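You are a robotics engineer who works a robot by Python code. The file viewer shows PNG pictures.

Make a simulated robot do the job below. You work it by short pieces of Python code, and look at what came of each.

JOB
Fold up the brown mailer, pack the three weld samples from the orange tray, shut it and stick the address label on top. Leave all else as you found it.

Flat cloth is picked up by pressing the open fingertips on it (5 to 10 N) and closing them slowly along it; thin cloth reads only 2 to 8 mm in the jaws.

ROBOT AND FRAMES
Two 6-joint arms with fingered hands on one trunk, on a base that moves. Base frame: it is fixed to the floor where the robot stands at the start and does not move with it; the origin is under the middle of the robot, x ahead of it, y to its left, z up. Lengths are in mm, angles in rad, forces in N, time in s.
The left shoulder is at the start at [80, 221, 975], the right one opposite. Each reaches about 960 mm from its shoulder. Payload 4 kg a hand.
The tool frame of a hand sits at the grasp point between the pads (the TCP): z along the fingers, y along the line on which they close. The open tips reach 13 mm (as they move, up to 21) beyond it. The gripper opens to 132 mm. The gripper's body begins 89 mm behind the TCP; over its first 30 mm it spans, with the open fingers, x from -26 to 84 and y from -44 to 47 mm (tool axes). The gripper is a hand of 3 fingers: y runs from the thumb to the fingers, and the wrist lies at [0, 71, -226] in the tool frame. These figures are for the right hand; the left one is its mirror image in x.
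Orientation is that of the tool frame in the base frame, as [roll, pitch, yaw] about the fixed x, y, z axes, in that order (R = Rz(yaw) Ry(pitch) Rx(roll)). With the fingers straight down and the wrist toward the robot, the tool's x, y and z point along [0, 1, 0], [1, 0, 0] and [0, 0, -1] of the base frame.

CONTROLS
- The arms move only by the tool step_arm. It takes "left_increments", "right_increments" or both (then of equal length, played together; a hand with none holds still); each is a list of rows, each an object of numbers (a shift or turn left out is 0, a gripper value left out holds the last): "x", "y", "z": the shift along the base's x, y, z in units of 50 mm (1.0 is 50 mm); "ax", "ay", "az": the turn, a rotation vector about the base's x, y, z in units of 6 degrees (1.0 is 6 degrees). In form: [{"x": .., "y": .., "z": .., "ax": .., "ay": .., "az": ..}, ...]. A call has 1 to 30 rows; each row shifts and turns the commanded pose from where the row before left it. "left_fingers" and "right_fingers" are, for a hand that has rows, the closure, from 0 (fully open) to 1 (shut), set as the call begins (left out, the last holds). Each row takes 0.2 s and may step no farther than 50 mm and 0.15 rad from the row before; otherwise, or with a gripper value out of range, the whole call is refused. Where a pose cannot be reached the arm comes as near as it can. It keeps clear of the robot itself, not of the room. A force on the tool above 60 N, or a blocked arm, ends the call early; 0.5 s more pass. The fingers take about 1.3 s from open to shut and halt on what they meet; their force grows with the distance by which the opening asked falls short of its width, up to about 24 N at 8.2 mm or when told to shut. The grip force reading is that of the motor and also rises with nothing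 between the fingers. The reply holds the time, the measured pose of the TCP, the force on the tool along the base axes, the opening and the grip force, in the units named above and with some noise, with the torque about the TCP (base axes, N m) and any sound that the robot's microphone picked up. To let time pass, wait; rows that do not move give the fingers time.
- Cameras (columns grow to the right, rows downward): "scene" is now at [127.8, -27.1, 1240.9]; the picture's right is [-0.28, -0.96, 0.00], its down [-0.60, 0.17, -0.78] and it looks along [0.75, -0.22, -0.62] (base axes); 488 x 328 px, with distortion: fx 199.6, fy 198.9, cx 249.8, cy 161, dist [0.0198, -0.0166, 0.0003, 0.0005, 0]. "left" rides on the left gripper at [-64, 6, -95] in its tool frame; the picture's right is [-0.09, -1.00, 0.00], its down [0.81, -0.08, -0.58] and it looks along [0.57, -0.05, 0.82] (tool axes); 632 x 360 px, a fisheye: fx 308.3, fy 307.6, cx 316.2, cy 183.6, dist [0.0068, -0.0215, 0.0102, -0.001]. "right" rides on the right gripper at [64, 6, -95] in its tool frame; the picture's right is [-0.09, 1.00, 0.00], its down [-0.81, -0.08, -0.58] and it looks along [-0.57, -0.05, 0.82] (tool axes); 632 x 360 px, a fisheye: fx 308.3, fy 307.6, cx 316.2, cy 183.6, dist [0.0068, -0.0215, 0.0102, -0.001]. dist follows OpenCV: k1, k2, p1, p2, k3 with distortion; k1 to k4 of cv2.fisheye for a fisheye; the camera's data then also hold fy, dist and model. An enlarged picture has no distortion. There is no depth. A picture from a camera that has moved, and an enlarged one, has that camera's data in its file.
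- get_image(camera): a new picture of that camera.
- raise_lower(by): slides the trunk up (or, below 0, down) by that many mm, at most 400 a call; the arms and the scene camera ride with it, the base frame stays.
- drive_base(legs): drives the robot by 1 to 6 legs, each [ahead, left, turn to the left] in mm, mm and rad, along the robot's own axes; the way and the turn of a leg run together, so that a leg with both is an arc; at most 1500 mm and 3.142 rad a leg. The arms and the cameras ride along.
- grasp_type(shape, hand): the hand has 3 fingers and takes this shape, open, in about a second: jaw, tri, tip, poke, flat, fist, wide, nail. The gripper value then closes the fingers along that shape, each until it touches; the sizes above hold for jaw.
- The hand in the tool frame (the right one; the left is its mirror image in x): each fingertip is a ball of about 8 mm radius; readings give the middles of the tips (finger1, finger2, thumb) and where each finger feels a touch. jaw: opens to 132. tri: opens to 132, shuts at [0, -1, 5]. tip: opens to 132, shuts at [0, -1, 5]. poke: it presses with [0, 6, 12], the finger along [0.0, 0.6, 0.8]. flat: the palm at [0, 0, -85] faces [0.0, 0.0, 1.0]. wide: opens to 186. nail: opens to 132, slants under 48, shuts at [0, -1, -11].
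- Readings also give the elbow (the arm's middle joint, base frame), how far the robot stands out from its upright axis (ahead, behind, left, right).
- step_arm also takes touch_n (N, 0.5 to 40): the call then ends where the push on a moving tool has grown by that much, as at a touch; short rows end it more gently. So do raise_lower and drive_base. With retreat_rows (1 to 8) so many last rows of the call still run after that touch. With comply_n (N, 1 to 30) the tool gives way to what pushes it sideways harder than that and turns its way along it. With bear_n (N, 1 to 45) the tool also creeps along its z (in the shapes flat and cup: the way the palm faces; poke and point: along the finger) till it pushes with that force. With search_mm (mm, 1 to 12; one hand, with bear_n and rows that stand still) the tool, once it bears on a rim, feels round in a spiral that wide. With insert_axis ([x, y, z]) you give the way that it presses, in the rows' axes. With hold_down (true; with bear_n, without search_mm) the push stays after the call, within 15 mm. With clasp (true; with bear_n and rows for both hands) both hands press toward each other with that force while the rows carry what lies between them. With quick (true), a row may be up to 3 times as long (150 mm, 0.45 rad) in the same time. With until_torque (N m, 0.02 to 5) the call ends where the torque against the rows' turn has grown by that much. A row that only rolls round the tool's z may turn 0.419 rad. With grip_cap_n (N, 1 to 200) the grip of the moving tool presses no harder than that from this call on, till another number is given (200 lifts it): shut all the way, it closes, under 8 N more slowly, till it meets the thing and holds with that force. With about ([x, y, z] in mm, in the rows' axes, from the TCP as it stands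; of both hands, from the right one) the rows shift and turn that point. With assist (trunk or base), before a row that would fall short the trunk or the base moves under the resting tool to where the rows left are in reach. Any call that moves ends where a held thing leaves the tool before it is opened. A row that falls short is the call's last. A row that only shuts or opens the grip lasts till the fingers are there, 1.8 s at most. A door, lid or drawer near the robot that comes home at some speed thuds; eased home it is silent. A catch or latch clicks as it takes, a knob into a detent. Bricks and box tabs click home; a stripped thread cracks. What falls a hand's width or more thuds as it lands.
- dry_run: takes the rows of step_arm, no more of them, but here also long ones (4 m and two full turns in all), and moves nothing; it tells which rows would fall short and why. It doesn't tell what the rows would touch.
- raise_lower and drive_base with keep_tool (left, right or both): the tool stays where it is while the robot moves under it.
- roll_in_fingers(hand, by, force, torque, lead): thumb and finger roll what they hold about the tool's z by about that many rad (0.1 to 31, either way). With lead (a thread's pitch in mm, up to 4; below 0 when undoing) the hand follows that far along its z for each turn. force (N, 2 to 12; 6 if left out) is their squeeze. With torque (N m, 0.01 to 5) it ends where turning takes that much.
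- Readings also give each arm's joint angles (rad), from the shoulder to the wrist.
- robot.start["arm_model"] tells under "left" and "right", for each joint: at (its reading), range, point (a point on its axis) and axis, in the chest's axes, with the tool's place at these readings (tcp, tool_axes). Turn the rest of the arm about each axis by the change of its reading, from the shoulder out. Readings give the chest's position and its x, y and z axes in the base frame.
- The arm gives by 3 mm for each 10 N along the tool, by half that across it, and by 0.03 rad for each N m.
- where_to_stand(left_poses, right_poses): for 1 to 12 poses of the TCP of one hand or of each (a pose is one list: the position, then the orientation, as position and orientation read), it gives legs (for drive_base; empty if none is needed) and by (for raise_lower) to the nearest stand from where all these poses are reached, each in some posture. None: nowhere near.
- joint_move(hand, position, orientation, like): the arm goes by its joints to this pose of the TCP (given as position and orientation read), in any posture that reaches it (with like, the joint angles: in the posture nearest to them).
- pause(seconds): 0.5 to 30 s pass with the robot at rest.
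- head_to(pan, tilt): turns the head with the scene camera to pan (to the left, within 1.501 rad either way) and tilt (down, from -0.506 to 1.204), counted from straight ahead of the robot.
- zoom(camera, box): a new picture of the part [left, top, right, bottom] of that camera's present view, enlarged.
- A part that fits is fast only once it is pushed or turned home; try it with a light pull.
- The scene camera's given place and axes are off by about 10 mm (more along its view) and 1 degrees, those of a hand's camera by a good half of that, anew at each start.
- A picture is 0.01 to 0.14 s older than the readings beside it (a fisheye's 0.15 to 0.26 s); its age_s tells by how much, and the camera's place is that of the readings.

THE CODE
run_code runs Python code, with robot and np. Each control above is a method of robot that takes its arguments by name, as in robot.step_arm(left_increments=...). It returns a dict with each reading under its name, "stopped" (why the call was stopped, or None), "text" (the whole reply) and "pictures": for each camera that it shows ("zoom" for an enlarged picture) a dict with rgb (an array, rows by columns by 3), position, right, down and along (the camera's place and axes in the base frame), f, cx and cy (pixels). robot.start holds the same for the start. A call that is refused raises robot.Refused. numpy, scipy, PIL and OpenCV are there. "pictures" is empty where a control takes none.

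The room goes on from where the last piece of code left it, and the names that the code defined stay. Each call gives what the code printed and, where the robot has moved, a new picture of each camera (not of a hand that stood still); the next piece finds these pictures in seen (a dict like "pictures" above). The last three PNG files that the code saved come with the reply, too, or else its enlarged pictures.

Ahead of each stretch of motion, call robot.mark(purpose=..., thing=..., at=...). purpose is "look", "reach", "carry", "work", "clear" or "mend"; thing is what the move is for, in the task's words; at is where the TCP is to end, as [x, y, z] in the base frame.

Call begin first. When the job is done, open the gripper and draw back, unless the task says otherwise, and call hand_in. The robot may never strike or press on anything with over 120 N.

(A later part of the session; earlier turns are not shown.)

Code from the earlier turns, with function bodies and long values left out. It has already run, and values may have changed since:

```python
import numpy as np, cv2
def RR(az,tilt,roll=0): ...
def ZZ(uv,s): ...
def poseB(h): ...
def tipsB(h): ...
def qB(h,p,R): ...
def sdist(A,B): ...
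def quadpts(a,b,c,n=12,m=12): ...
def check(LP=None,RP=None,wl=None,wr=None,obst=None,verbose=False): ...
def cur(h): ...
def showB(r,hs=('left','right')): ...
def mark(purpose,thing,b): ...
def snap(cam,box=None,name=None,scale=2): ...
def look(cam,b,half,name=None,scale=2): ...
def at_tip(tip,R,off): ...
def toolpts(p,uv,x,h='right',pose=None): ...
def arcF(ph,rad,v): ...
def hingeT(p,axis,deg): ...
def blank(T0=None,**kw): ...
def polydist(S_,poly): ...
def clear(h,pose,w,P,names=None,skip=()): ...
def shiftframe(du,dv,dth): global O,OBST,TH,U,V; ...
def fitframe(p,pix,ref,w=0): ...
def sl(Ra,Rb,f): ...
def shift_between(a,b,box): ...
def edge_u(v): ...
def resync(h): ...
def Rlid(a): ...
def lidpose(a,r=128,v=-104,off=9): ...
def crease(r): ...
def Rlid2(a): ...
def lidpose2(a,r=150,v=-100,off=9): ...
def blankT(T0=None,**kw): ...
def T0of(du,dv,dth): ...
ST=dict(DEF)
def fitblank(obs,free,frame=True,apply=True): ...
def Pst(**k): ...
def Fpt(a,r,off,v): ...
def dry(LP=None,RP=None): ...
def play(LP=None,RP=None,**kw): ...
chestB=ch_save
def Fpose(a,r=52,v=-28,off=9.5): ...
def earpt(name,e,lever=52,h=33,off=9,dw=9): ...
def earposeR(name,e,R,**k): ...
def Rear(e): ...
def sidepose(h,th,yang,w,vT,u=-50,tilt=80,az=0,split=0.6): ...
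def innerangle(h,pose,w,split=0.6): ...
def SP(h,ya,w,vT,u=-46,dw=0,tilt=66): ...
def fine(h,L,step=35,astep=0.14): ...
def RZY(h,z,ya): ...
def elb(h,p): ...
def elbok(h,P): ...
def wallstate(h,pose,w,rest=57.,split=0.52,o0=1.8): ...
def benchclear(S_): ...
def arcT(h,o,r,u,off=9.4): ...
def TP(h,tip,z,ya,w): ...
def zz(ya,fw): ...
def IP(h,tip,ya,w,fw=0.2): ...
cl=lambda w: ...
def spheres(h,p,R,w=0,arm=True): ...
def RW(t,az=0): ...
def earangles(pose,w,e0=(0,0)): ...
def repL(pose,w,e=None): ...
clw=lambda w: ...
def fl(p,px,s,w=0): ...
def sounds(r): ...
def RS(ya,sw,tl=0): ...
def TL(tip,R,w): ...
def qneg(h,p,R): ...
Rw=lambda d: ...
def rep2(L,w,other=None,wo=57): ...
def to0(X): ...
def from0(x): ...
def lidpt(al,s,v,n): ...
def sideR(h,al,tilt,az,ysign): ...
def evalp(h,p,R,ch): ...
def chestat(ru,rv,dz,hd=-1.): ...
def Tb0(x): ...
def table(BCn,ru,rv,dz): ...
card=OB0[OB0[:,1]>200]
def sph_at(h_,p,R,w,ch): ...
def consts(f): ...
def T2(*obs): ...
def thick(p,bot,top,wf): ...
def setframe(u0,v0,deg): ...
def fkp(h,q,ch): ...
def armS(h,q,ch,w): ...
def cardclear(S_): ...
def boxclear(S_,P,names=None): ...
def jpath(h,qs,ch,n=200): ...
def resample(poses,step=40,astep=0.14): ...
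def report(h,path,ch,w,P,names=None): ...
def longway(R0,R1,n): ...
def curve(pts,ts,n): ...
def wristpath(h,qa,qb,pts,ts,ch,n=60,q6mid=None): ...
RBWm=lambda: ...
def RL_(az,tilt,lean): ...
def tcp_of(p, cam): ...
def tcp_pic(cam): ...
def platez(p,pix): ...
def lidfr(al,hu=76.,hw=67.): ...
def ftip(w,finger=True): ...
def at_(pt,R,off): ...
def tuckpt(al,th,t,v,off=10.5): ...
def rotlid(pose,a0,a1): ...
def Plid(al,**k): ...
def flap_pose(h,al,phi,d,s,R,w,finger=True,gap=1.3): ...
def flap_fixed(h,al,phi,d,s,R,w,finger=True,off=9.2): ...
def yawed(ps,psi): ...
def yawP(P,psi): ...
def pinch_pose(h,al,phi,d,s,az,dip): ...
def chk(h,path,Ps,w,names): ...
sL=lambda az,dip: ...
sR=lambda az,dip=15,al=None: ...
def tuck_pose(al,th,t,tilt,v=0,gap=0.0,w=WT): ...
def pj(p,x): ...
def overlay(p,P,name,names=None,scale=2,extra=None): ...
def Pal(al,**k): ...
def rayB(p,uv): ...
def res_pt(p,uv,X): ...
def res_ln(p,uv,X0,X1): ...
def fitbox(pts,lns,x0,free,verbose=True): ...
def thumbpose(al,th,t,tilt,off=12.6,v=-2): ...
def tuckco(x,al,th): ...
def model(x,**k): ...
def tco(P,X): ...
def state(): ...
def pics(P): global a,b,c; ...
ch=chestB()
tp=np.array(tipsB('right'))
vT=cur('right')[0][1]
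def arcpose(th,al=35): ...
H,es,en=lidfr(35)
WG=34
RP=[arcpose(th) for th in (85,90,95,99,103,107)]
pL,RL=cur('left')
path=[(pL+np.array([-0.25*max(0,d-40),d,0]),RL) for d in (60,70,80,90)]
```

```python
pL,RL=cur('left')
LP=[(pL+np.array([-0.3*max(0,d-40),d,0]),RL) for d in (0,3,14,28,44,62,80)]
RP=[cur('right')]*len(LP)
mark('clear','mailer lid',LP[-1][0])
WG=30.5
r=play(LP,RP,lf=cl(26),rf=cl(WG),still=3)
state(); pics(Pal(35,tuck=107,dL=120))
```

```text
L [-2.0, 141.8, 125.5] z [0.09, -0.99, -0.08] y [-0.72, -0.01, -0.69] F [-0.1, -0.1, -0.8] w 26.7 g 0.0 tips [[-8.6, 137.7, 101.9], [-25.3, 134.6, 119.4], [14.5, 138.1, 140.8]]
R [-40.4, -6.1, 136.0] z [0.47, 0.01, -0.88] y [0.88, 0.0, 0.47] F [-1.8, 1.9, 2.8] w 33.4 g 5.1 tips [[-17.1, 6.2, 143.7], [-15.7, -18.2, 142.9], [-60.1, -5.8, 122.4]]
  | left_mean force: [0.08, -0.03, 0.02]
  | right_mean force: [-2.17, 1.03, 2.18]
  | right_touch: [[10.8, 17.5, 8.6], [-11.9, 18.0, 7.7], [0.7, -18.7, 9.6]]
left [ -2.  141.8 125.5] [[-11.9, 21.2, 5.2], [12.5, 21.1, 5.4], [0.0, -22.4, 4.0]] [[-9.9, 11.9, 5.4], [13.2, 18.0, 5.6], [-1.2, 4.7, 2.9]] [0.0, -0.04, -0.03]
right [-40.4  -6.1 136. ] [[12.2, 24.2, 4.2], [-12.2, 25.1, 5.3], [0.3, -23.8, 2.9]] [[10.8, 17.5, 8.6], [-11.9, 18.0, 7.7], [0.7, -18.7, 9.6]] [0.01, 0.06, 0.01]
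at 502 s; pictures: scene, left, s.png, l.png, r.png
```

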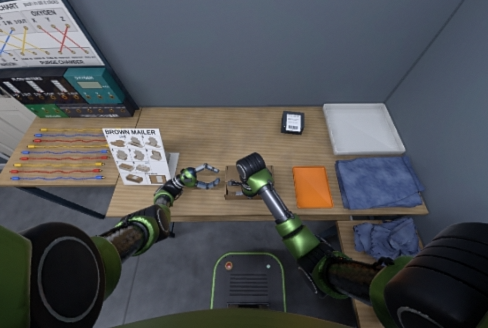

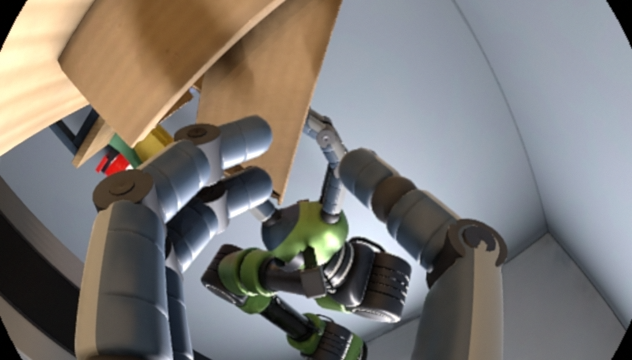

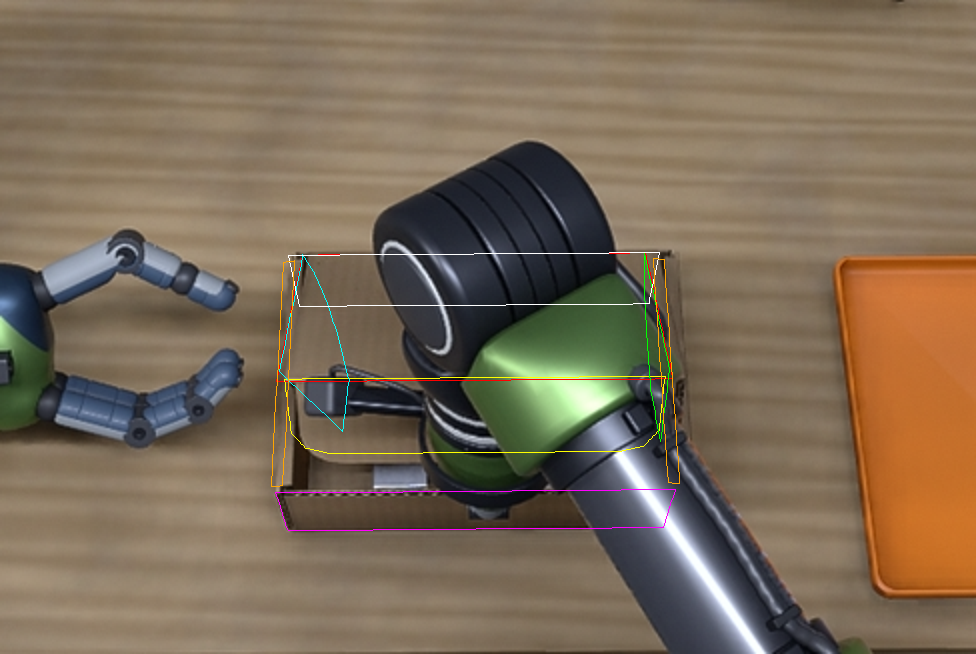

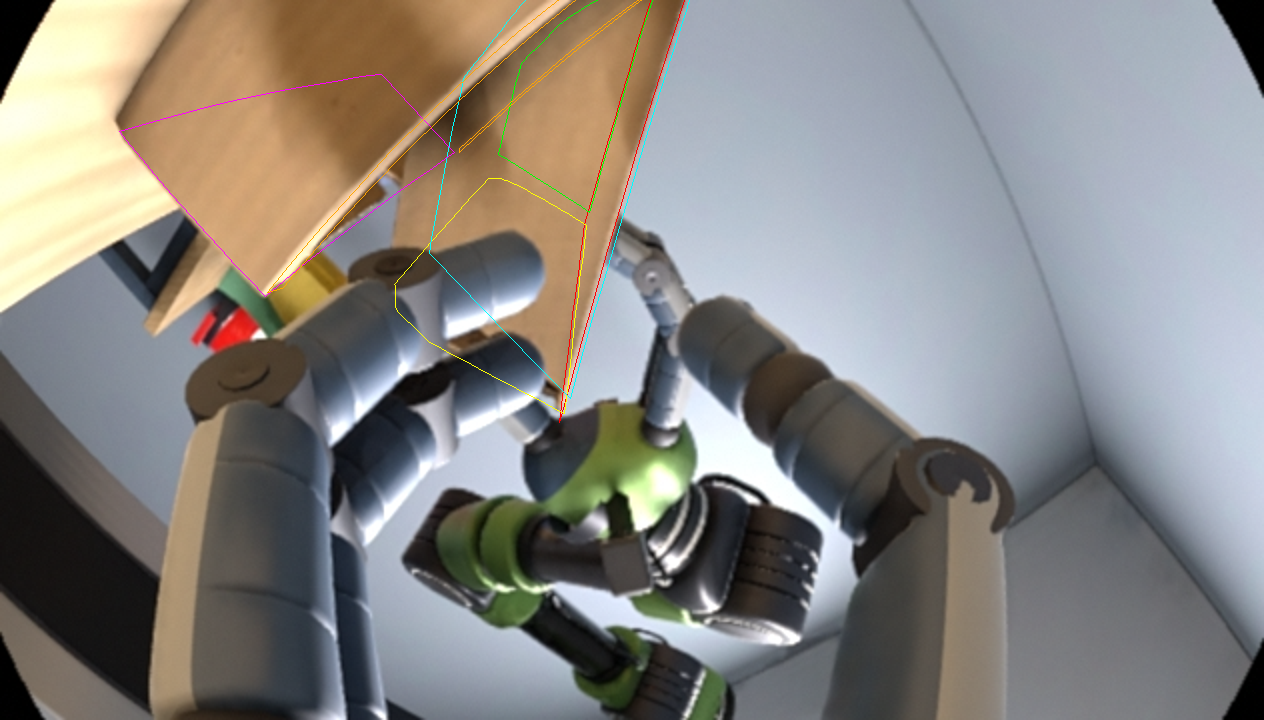

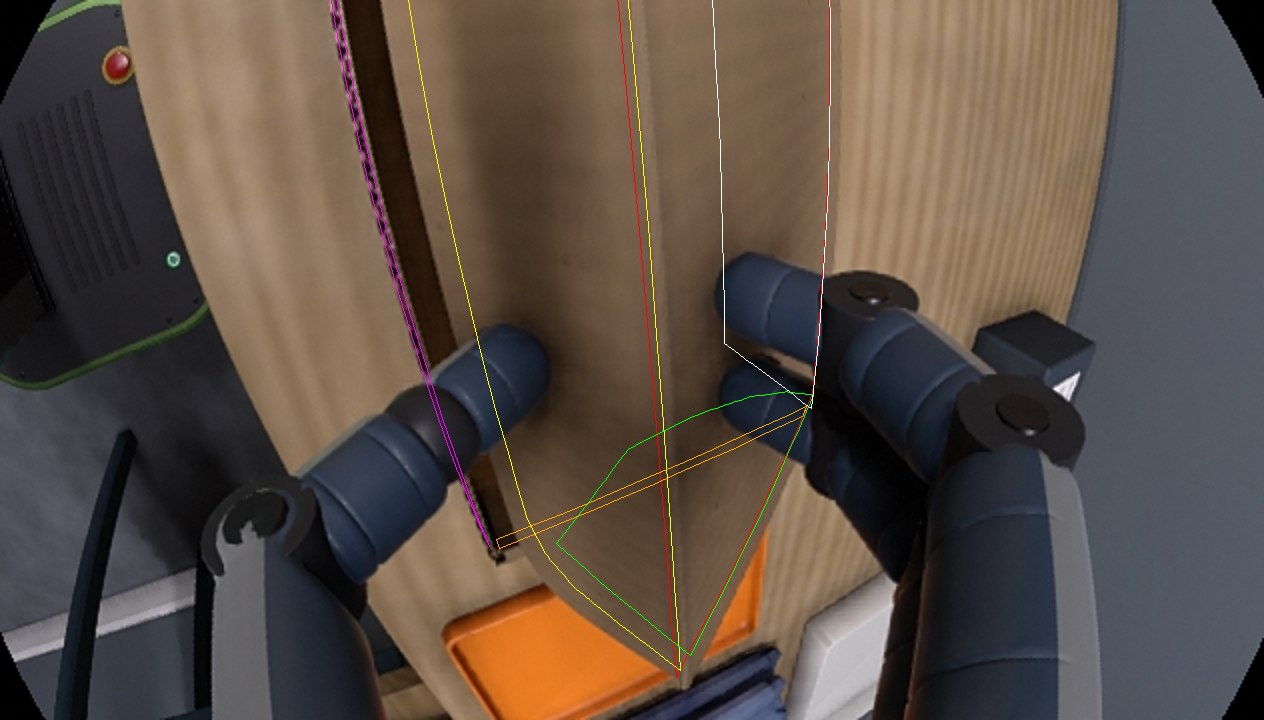

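```python
zA=snap('scene',[222,158,252,203],'s.png',2)
zL=snap('left',[150,60,330,230],'l.png',2)
zR=snap('right',[140,0,380,340],'r.png',2)
```

```text
at 502 s; pictures: s.png, l.png, r.png
```

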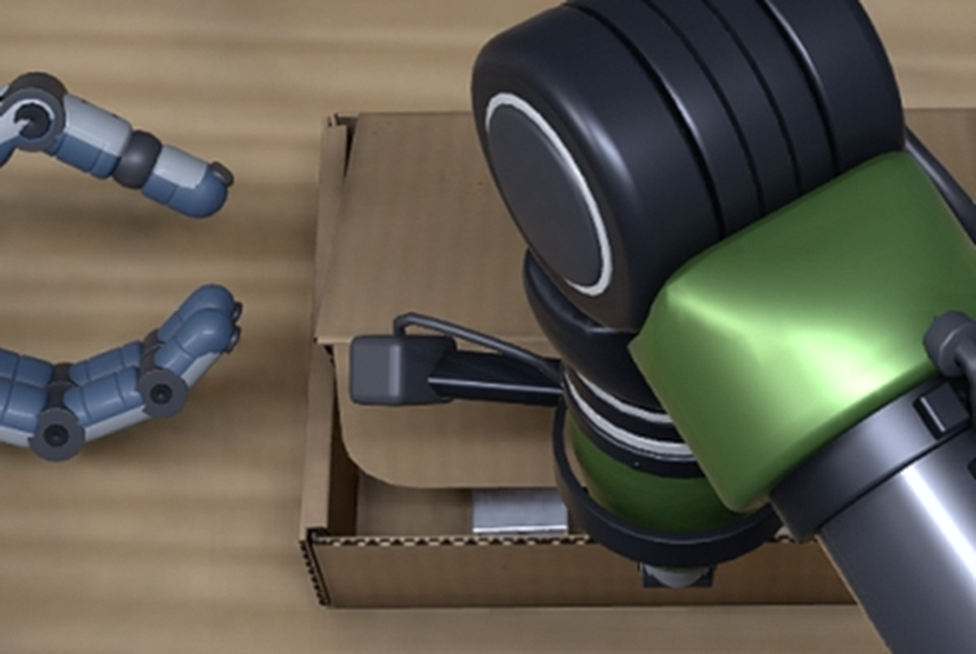

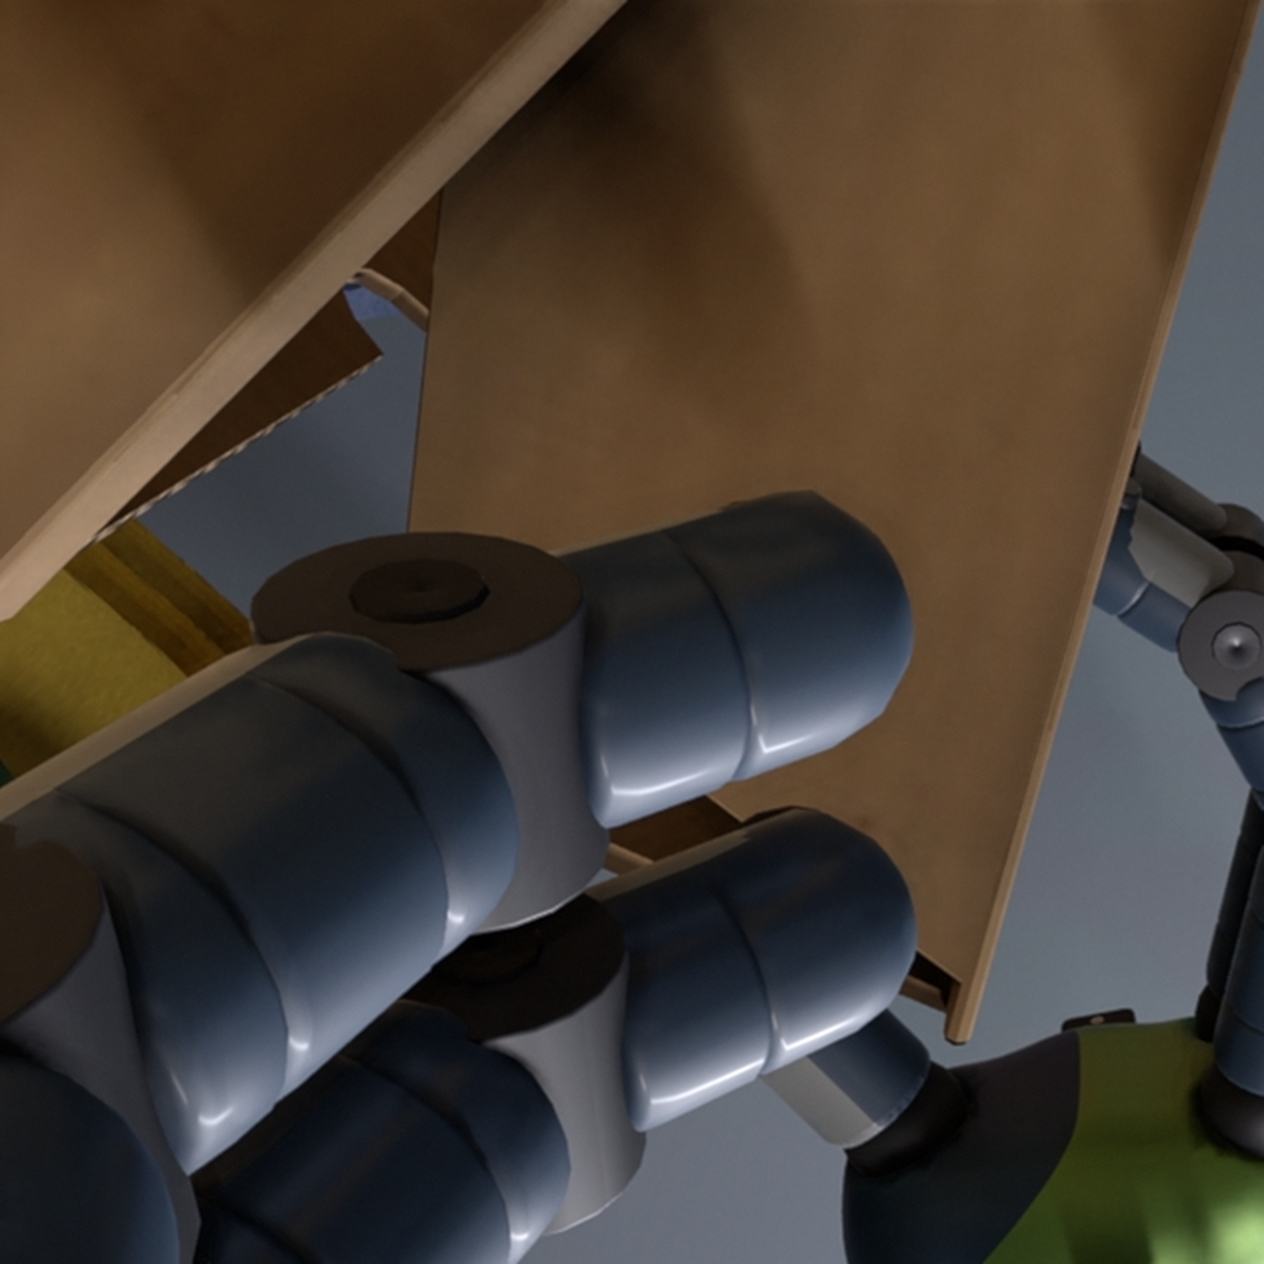

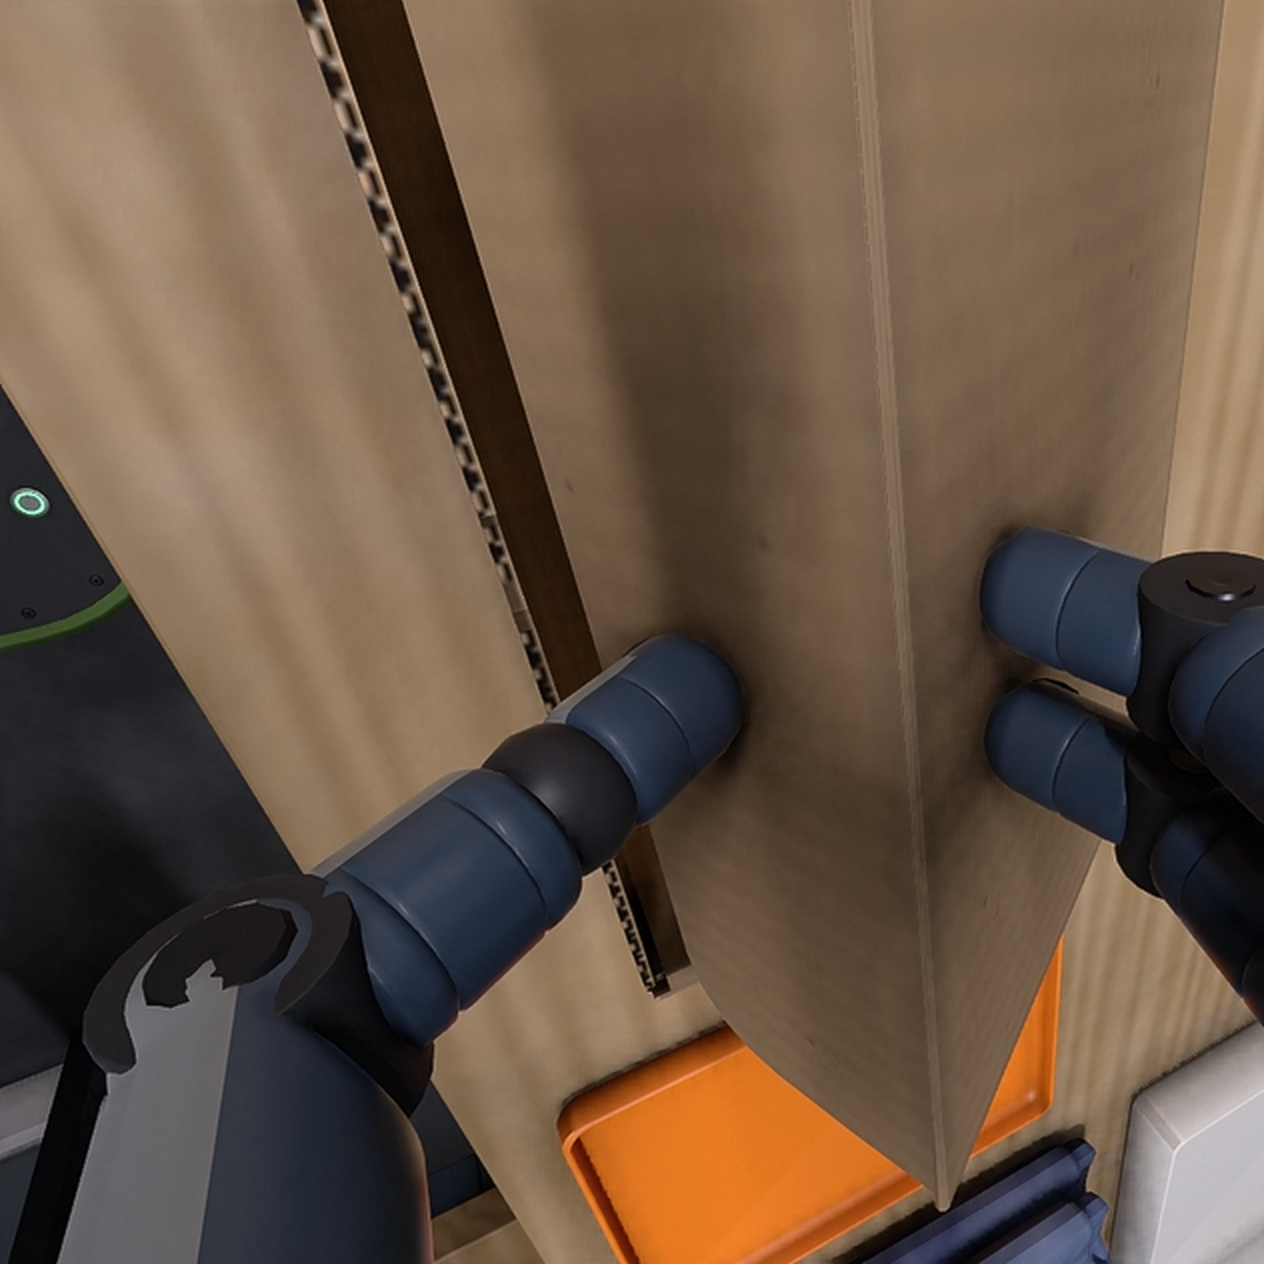

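```python
def lineuw(obs):
    A=[];bb=[]
    for p,uv in obs:
        o,d=rayB(p,ZZ(uv,2)); n=np.array([d[2],-d[0]]); n/=np.linalg.norm(n); A.append(n); bb.append(n@o[[0,2]])
    A=np.array(A);bb=np.array(bb); X=np.linalg.lstsq(A,bb,rcond=None)[0]; return X,(A@X-bb).round(1)
tip=lineuw([(zA,(430,487)),(zA,(540,488)),(zR,(404,5)),(zR,(590,630)),(zR,(675,900))])
Fin=lineuw([(zA,(400,538)),(zA,(560,538)),(zR,(322,5)),(zR,(505,540)),(zL,(380,355)),(zL,(130,515))])
cr=lineuw([(zA,(330,341)),(zR,(860,5)),(zR,(905,640)),(zR,(940,1180)),(zL,(955,1040))])
hg=lineuw([(zA,(400,113)),(zA,(950,109)),(zR,(1223,5)),(zR,(1165,520))])
for n,v in (('tip',tip),('Fin',Fin),('crease',cr),('hinge',hg)): print(n,v[0].round(1),v[1])
Hh=np.array([76,68.]); print('r tip',np.linalg.norm(tip[0]-Hh),'r wall',np.linalg.norm(Fin[0]-Hh),'r crease',np.linalg.norm(cr[0]-Hh))
d1=cr[0]-Hh; d2=tip[0]-cr[0]; print(np.degrees(np.arctan2(d1[1],-d1[0])),np.degrees(np.arctan2(d2[1],-d2[0])),np.linalg.norm(d2))
for uv in ((380,355),(428,328),(350,280)):
    o,d=rayB(zL,ZZ(uv,2)); print((o+d*(-73.5-o[0])/d[0]).round(1))
for uv in ((512,590),):
    o,d=rayB(zR,ZZ(uv,2)); print((o+d*(68-o[2])/d[2]).round(1))
pts=[(zA,(316,341),'lid',2),(zA,(358,114),'lid',3),(zA,(311,538),'F',2),(zA,(326,605),'F',3),(zL,(955,1042),'lid',2),(zR,(945,1210),'lid',1),(zR,(655,992),'F',1)]
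lns=[(zA,(950,109),'lid',0,3),(zA,(840,603),'F',0,3),(zA,(560,541),'F',1,2),(zA,(480,487),'tuck',3,4),(zR,(404,5),'tuck',3,4),(zR,(590,630),'tuck',3,4),(zR,(860,5),'lid',1,2),(zR,(312,5),'F',1,2),(zL,(380,355),'F',1,2)]
x0=fitbox(pts,lns,[0,0,0,89,35,104,90,0,0],[0,1,2,4,5])
```

```text
tip [-65.8  88.4] [ 0.3 -0.3 -0.4 -0.3  0.7]
Fin [-73.6  64.9] [ 0.  -0.4 -0.   0.4  0.  -0.1]
crease [-39.2 145.9] [-1.7  0.6  0.8  0.6  0.4]
hinge [72.9 74.8] [-0.  0. -0.  0.]
r tip 143.24008322940722 r wall 149.6472113705466 r crease 139.05165893140574
34.07880208209796 -65.17082624827465 63.361704963709414
[-73.5   7.1  64.9]
[-73.5 -11.1  65.2]
[-73.5  -3.5  55.5]
[-74.9  -7.5  68. ]
[  0.4  -4.4   0.2  89.   35.4 100.4  90.    0.    0. ] [0.7, 1.0, 0.9, 2.9, 2.1, 2.1, 3.5, 0.8, 0.7, 1.3, 0.8, 0.4, 0.3, 1.1, 0.6, 1.4]
at 502 s; pictures: none, as the robot has not moved
```

```python
shiftframe(0,-3.5,0); cardB=Tb0(card); ch=chestB()
ST.update(tuck=103,dL=103)
p0=cur('right')
RP=[rotlid(p0,35,al) for al in (32.5,30,27.5,25,22.5,20)]
report('right',RP,ch,32,Pal(20),['F','bL','bR'])
mark('work','mailer lid',RP[-1][0])
r=play(None,RP,touch_n=10,still=3)
state(); pics(Pal(20))
```

```text
0 [-42.  -2. 131.] z [ 0.5  -0.   -0.87] m 0.11 [-0.59  0.01  1.74  0.1  -1.9   0.6 ] F 44.3 card 351 low 109
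1 [-45.  -2. 126.] z [ 0.54 -0.   -0.84] m 0.17 [-0.61 -0.02  1.75  0.08 -1.84  0.61] F 38.0 card 353 low 103
2 [-47.  -2. 121.] z [ 0.57 -0.   -0.82] m 0.23 [-0.63 -0.05  1.76  0.05 -1.78  0.62] F 31.7 card 354 low 97
3 [-49.  -2. 116.] z [ 0.61 -0.   -0.79] m 0.29 [-0.65 -0.07  1.76  0.03 -1.72  0.63] F 25.3 card 354 low 90
4 [-51.  -2. 110.] z [ 0.64 -0.   -0.77] m 0.35 [-0.67 -0.1   1.76 -0.   -1.66  0.65] F 19.0 card 355 low 84
5 [-53.  -2. 104.] z [ 0.68 -0.   -0.74] m 0.41 [-0.69 -0.12  1.75 -0.03 -1.6   0.67] F 12.8 card 355 low 78
R [-54.5, -3.3, 103.2] z [0.67, 0.01, -0.74] y [0.74, -0.0, 0.67] F [-3.0, 1.9, 1.6] w 33.7 g 5.1 tips [[-33.8, 8.8, 116.6], [-32.3, -15.6, 116.1], [-70.1, -2.9, 85.0]]
  | left_mean force: [0.18, -0.02, 0.19]
  | right_mean force: [-2.41, 1.85, 1.88]
  | right_touch: [[11.0, 18.0, 7.9], [-11.0, 17.7, 7.2], [-0.4, -20.2, 9.2]]
left [ -2.  145.1 125.8] [[-11.9, 21.2, 5.2], [12.5, 21.1, 5.4], [0.0, -22.4, 4.0]] [[-9.9, 11.9, 5.4], [13.2, 18.0, 5.6], [-1.2, 4.7, 2.9]] [0.01, -0.01, -0.03]
right [-54.5  -3.3 103.2] [[12.2, 24.2, 4.2], [-12.2, 25.1, 5.3], [0.3, -23.8, 2.9]] [[11.0, 18.0, 7.9], [-11.0, 17.7, 7.2], [-0.4, -20.2, 9.2]] [-0.02, 0.05, 0.01]
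at 504 s; pictures: scene, right, s.png, l.png, r.png
```

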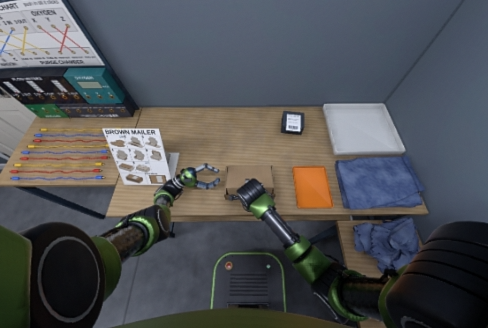

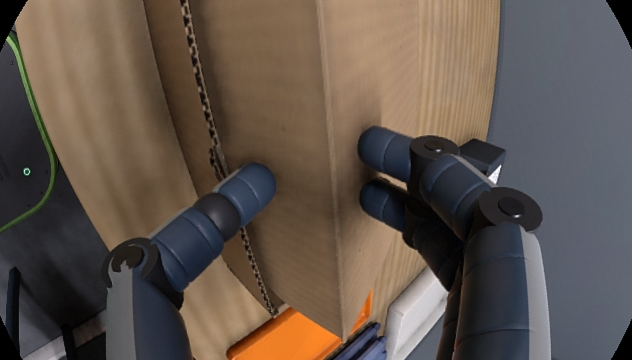

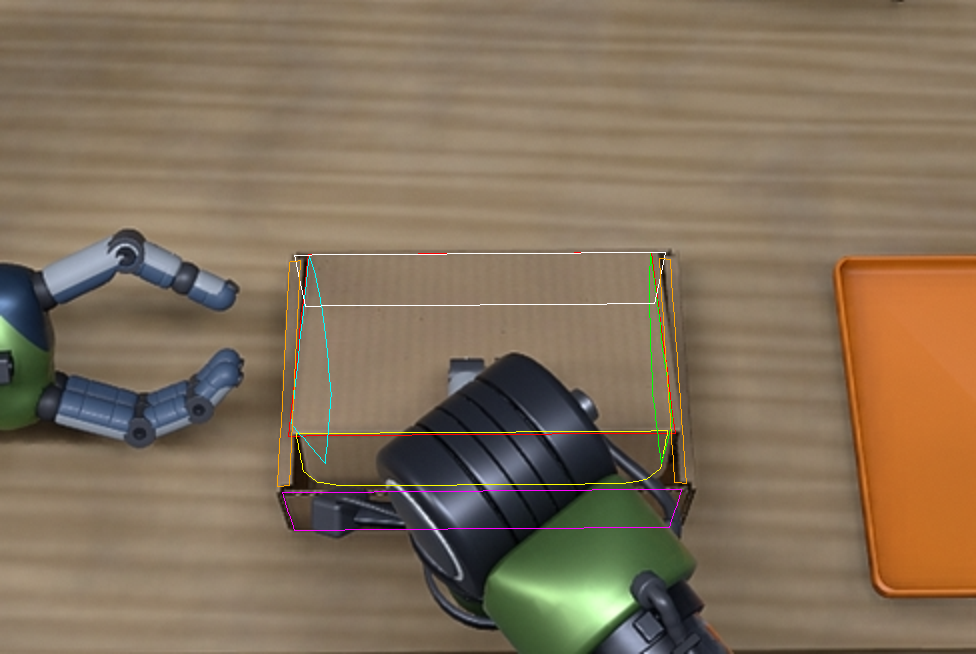

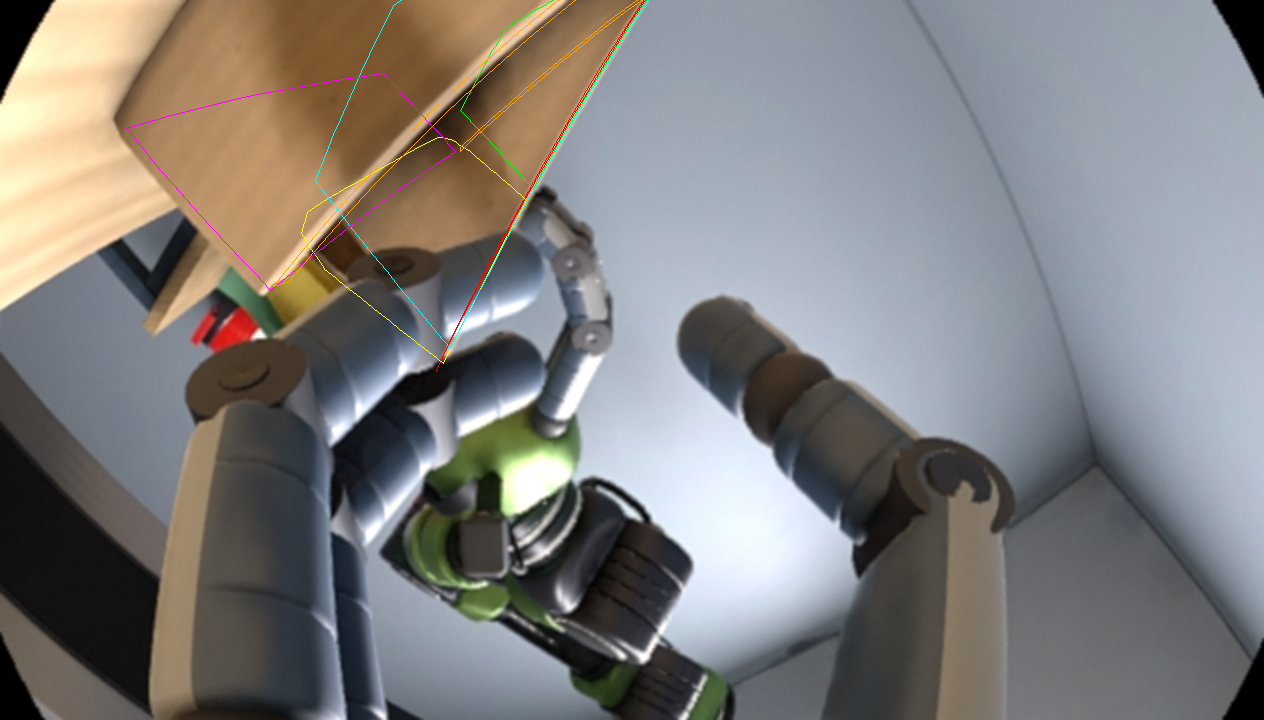

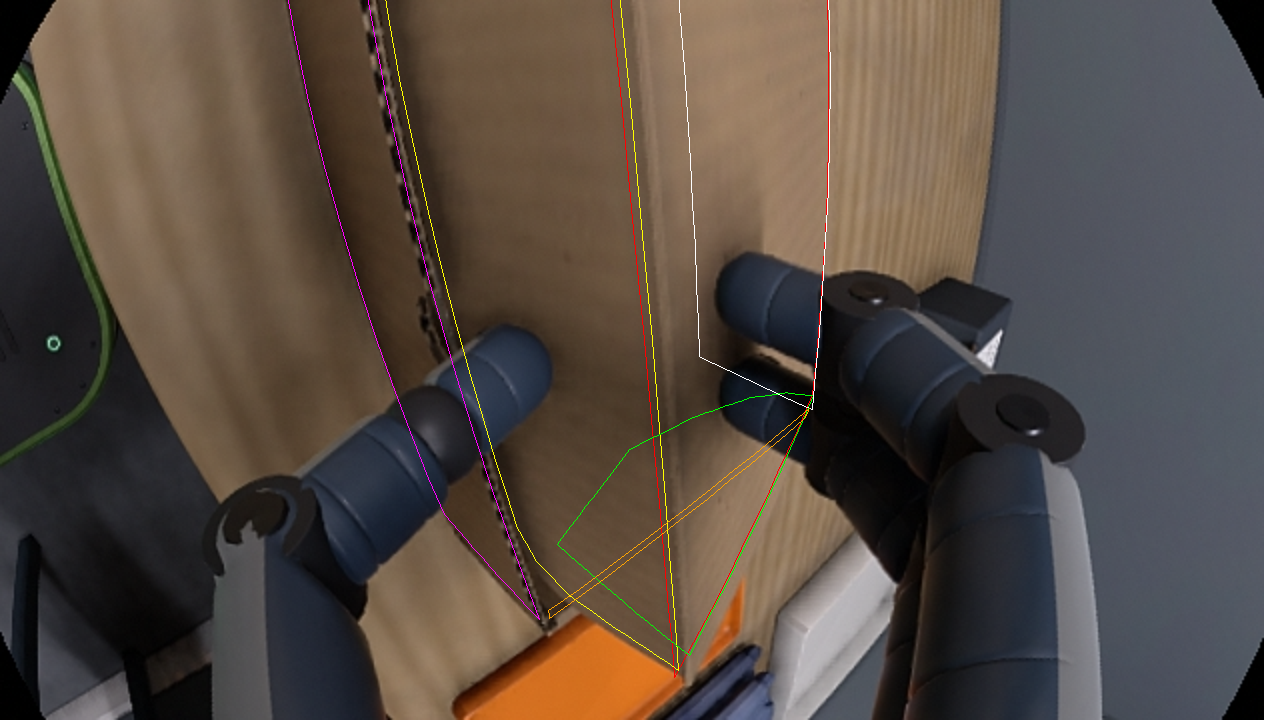

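```python
WG=46; FO=np.array([0,WG/2+7.6,5.6]); vT=cur('right')[0][1]
RP=[]
for al,tilt,s_ in ((19.5,39,116.5),(17.5,34,115.5),(15,29,114.5),(12,25,113.5),(9,22,112.5),(6,20,112),(3,19,111.5),(0,18,111),(-2.5,18,111)):
    RP.append(at_(lidpt(al,s_,vT,-8.5),RR(0,tilt),FO))
for (p,R),al in zip(RP,(19.5,17.5,15,12,9,6,3,0,0)):
    m,q=evalp('right',p,R,ch); S_=armS('right',q,ch,WG); print(p.round(0),'m %.2f'%m,'thumb',(p+R@ftip(WG,False)).round(0),boxclear(S_,Pal(al,tuck=95),['F','tuck','lid']))
print(cur('right')[0])
```

```text
[-58.  -2.  99.] m 0.36 thumb [-81.  -2.  76.] {'F': 3.8, 'tuck': 1.6, 'lid': 1.4}
[-60.  -2.  97.] m 0.28 thumb [-85.  -2.  76.] {'F': 6.1, 'tuck': 6.2, 'lid': 1.5}
[-62.  -2.  95.] m 0.20 thumb [-88.  -2.  76.] {'F': 8.2, 'tuck': 10.5, 'lid': 1.6}
[-63.  -2.  91.] m 0.14 thumb [-91.  -2.  74.] {'F': 9.3, 'tuck': 13.6, 'lid': 1.7}
[-64.  -2.  87.] m 0.11 thumb [-93.  -2.  71.] {'F': 9.6, 'tuck': 15.6, 'lid': 1.8}
[-65.  -2.  82.] m 0.10 thumb [-94.  -2.  67.] {'F': 10.2, 'tuck': 17.1, 'lid': 1.8}
[-66.  -2.  77.] m 0.10 thumb [-95.  -2.  63.] {'F': 10.9, 'tuck': 17.9, 'lid': 1.9}
[-66.  -2.  71.] m 0.10 thumb [-95.  -2.  58.] {'F': 11.3, 'tuck': 18.3, 'lid': 1.9}
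[-66.  -2.  67.] m 0.11 thumb [-95.  -2.  53.] {'F': 11.6, 'tuck': 19.0, 'lid': -2.9}
[-53.10312263  -2.37752158 104.39468265]
at 504 s; pictures: none, as the robot has not moved
```

```python
RP[0]=(RP[0][0]+np.array([1.5,0,1.5]),RP[0][1])
mark('work','mailer lid',RP[-1][0])
r=play(None,RP,rf=cl(WG),touch_n=10,still=3)
state(); pics(Pal(0,tuck=90)); print(cur('right')[0])
```

```text
R [-67.8, -3.7, 68.5] z [0.32, 0.0, -0.95] y [0.95, 0.0, 0.32] F [-0.2, 0.4, 6.5] w 45.9 g 0.1 tips [[-36.4, 8.2, 73.6], [-36.3, -16.1, 73.6], [-96.8, -4.3, 54.4]]
  | left_mean force: [0.07, 0.2, -0.01]
  | right_mean force: [0.23, -0.14, 4.52]
  | right_touch: [[10.7, 30.9, 15.6], [-11.8, 31.1, 14.4], -]
left [ -2.2 144.8 125.8] [[-11.9, 21.2, 5.2], [12.5, 21.1, 5.4], [0.0, -22.4, 4.0]] [[-9.9, 11.9, 5.4], [13.2, 18.0, 5.6], [-1.2, 4.7, 2.9]] [0.01, 0.0, 0.02]
right [-67.8  -3.7  68.5] [[11.8, 31.3, 5.2], [-12.5, 31.4, 5.2], [-0.6, -32.0, 4.1]] [[10.7, 30.9, 15.6], [-11.8, 31.1, 14.4], None] [0.0, -0.22, 0.0]
[-66.09794196  -2.37752158  66.52015435]
at 507 s; pictures: scene, right, s.png, l.png, r.png
```

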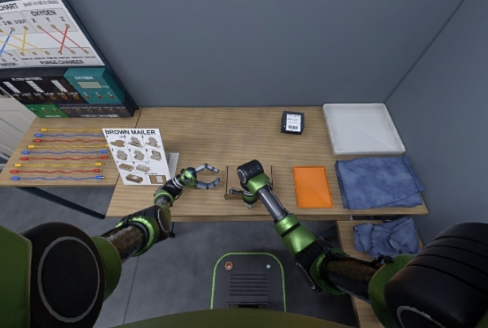

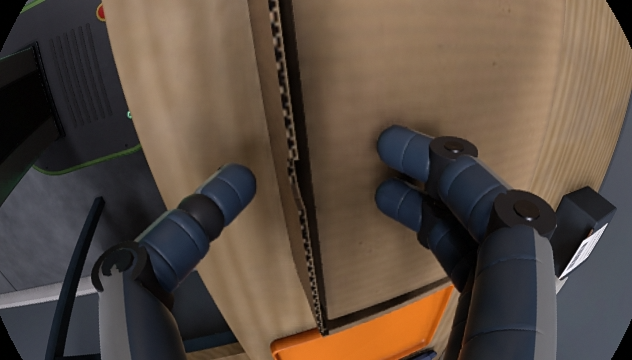

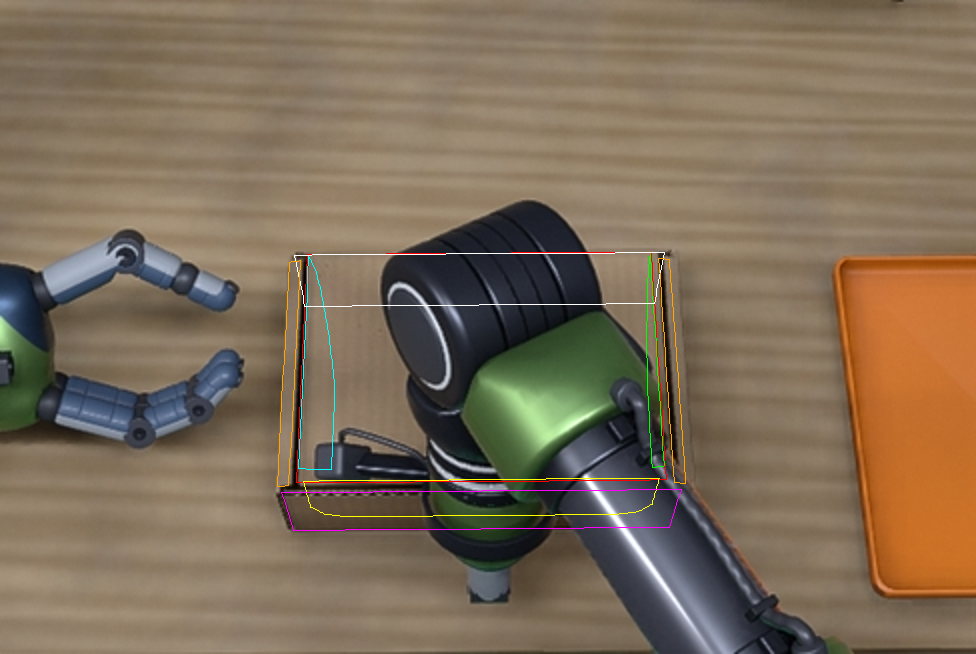

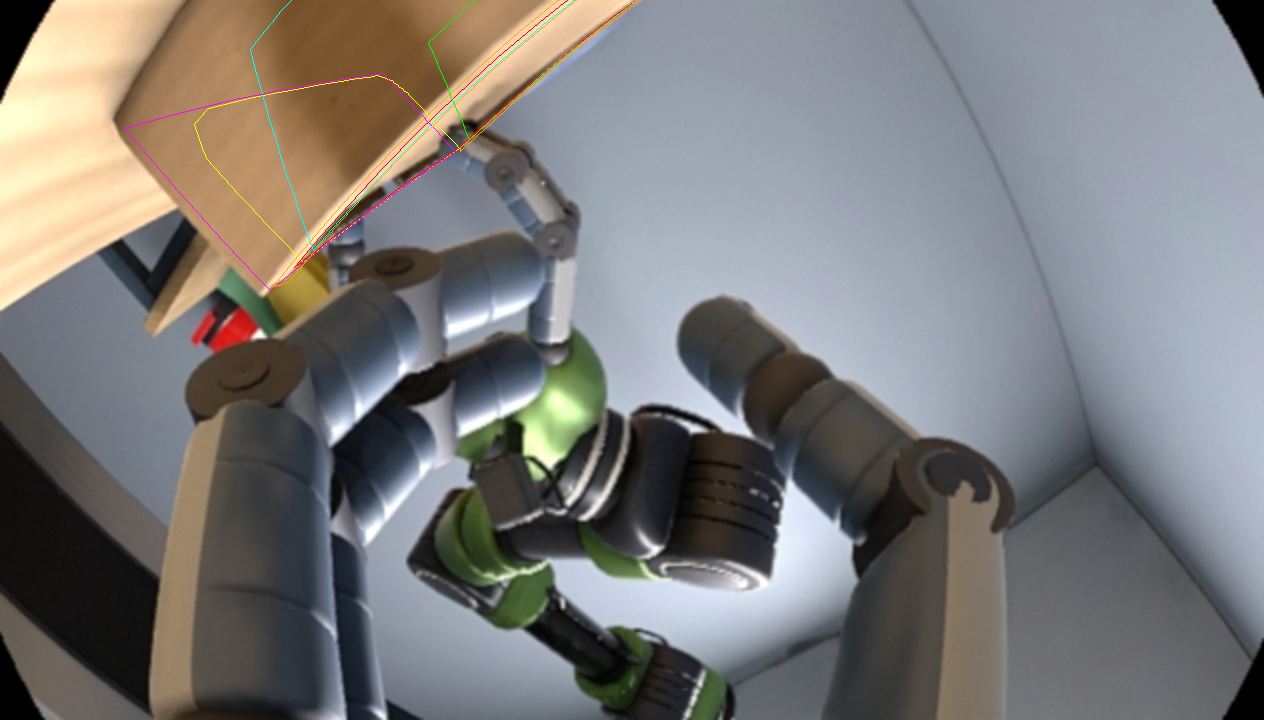

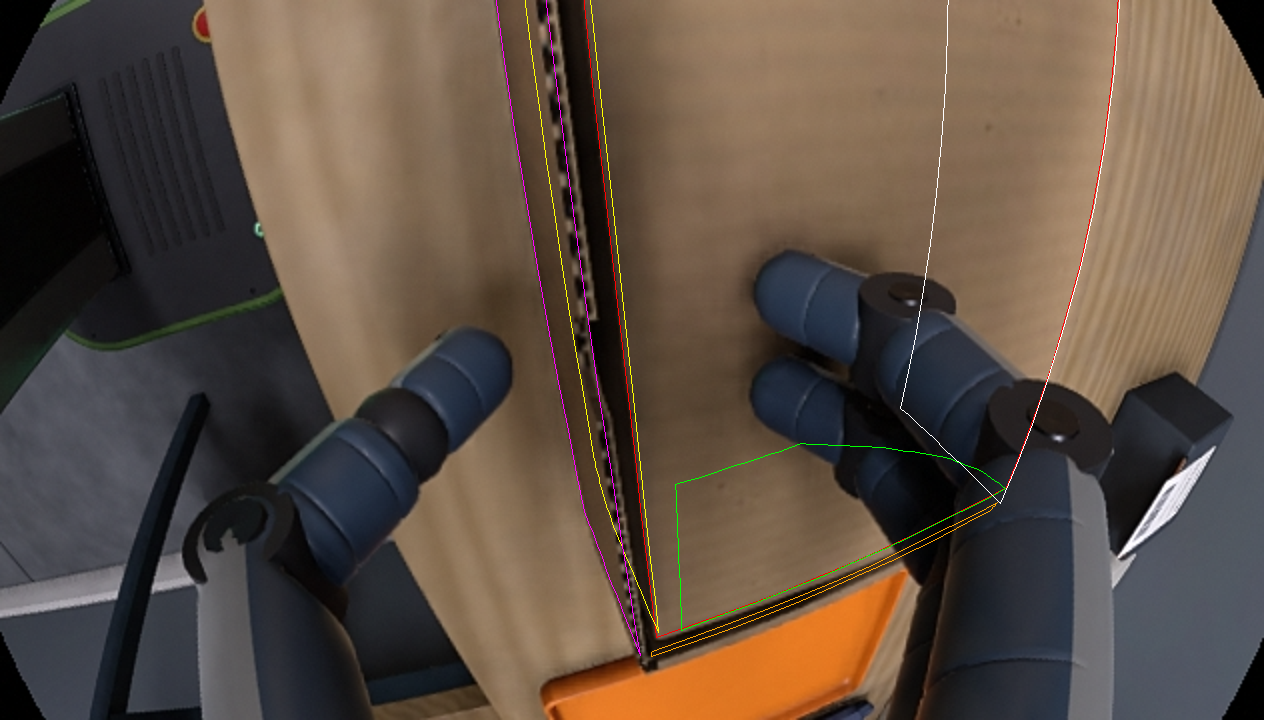

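```python
p,R=cur('right')
RP=[(p+np.array([0,0,d]),R) for d in (3,8,16)]
mark('clear','mailer lid',RP[-1][0])
r=play(None,RP,still=3)
print(r['text'][:200]); state(); pics(Pal(0,tuck=90))
zL=snap('left',[120,0,330,160],'l.png',2)
```

```text
R [-66.2, -4.4, 80.0] z [0.31, 0.0, -0.95] y [0.95, -0.0, 0.31] F [-0.3, -0.3, -0.2] w 45.1 g 0.1 tips [[-34.8, 7.4, 84.9], [-35.6, -16.4, 83.3], [-95.3, -5.0, 66.1]]
  | left_mean force: [0.64, 0.03, 0.08]
  | right_mean force: [-0.11, 0.1, 0.5]
clock: 508.3
left_position: [473.3, -41.5, 978.7]
left_orientation: [-1.678, -0.799, -2.76]
left_contact_force: [0.2, -0.2, 0.0]
left_mean force: [0.64, 0.03, 0.08]
left_ft_torque: [0.02, 0.01, 0.02]

left [ -1.8 144.8 125.5] [[-11.9, 21.2, 5.2], [12.5, 21.1, 5.4], [0.0, -22.4, 4.0]] [[-9.9, 11.9, 5.4], [13.2, 18.0, 5.6], [-1.2, 4.7, 2.9]] [0.02, 0.01, 0.02]
right [-66.2  -4.4  80. ] [[11.8, 31.3, 5.2], [-12.0, 30.1, 6.5], [-0.6, -32.0, 4.1]] [[10.7, 30.9, 15.6], [-11.8, 31.1, 14.4], None] [0.0, -0.04, -0.02]
at 508 s; pictures: scene, right, s.png, r.png, l.png
```

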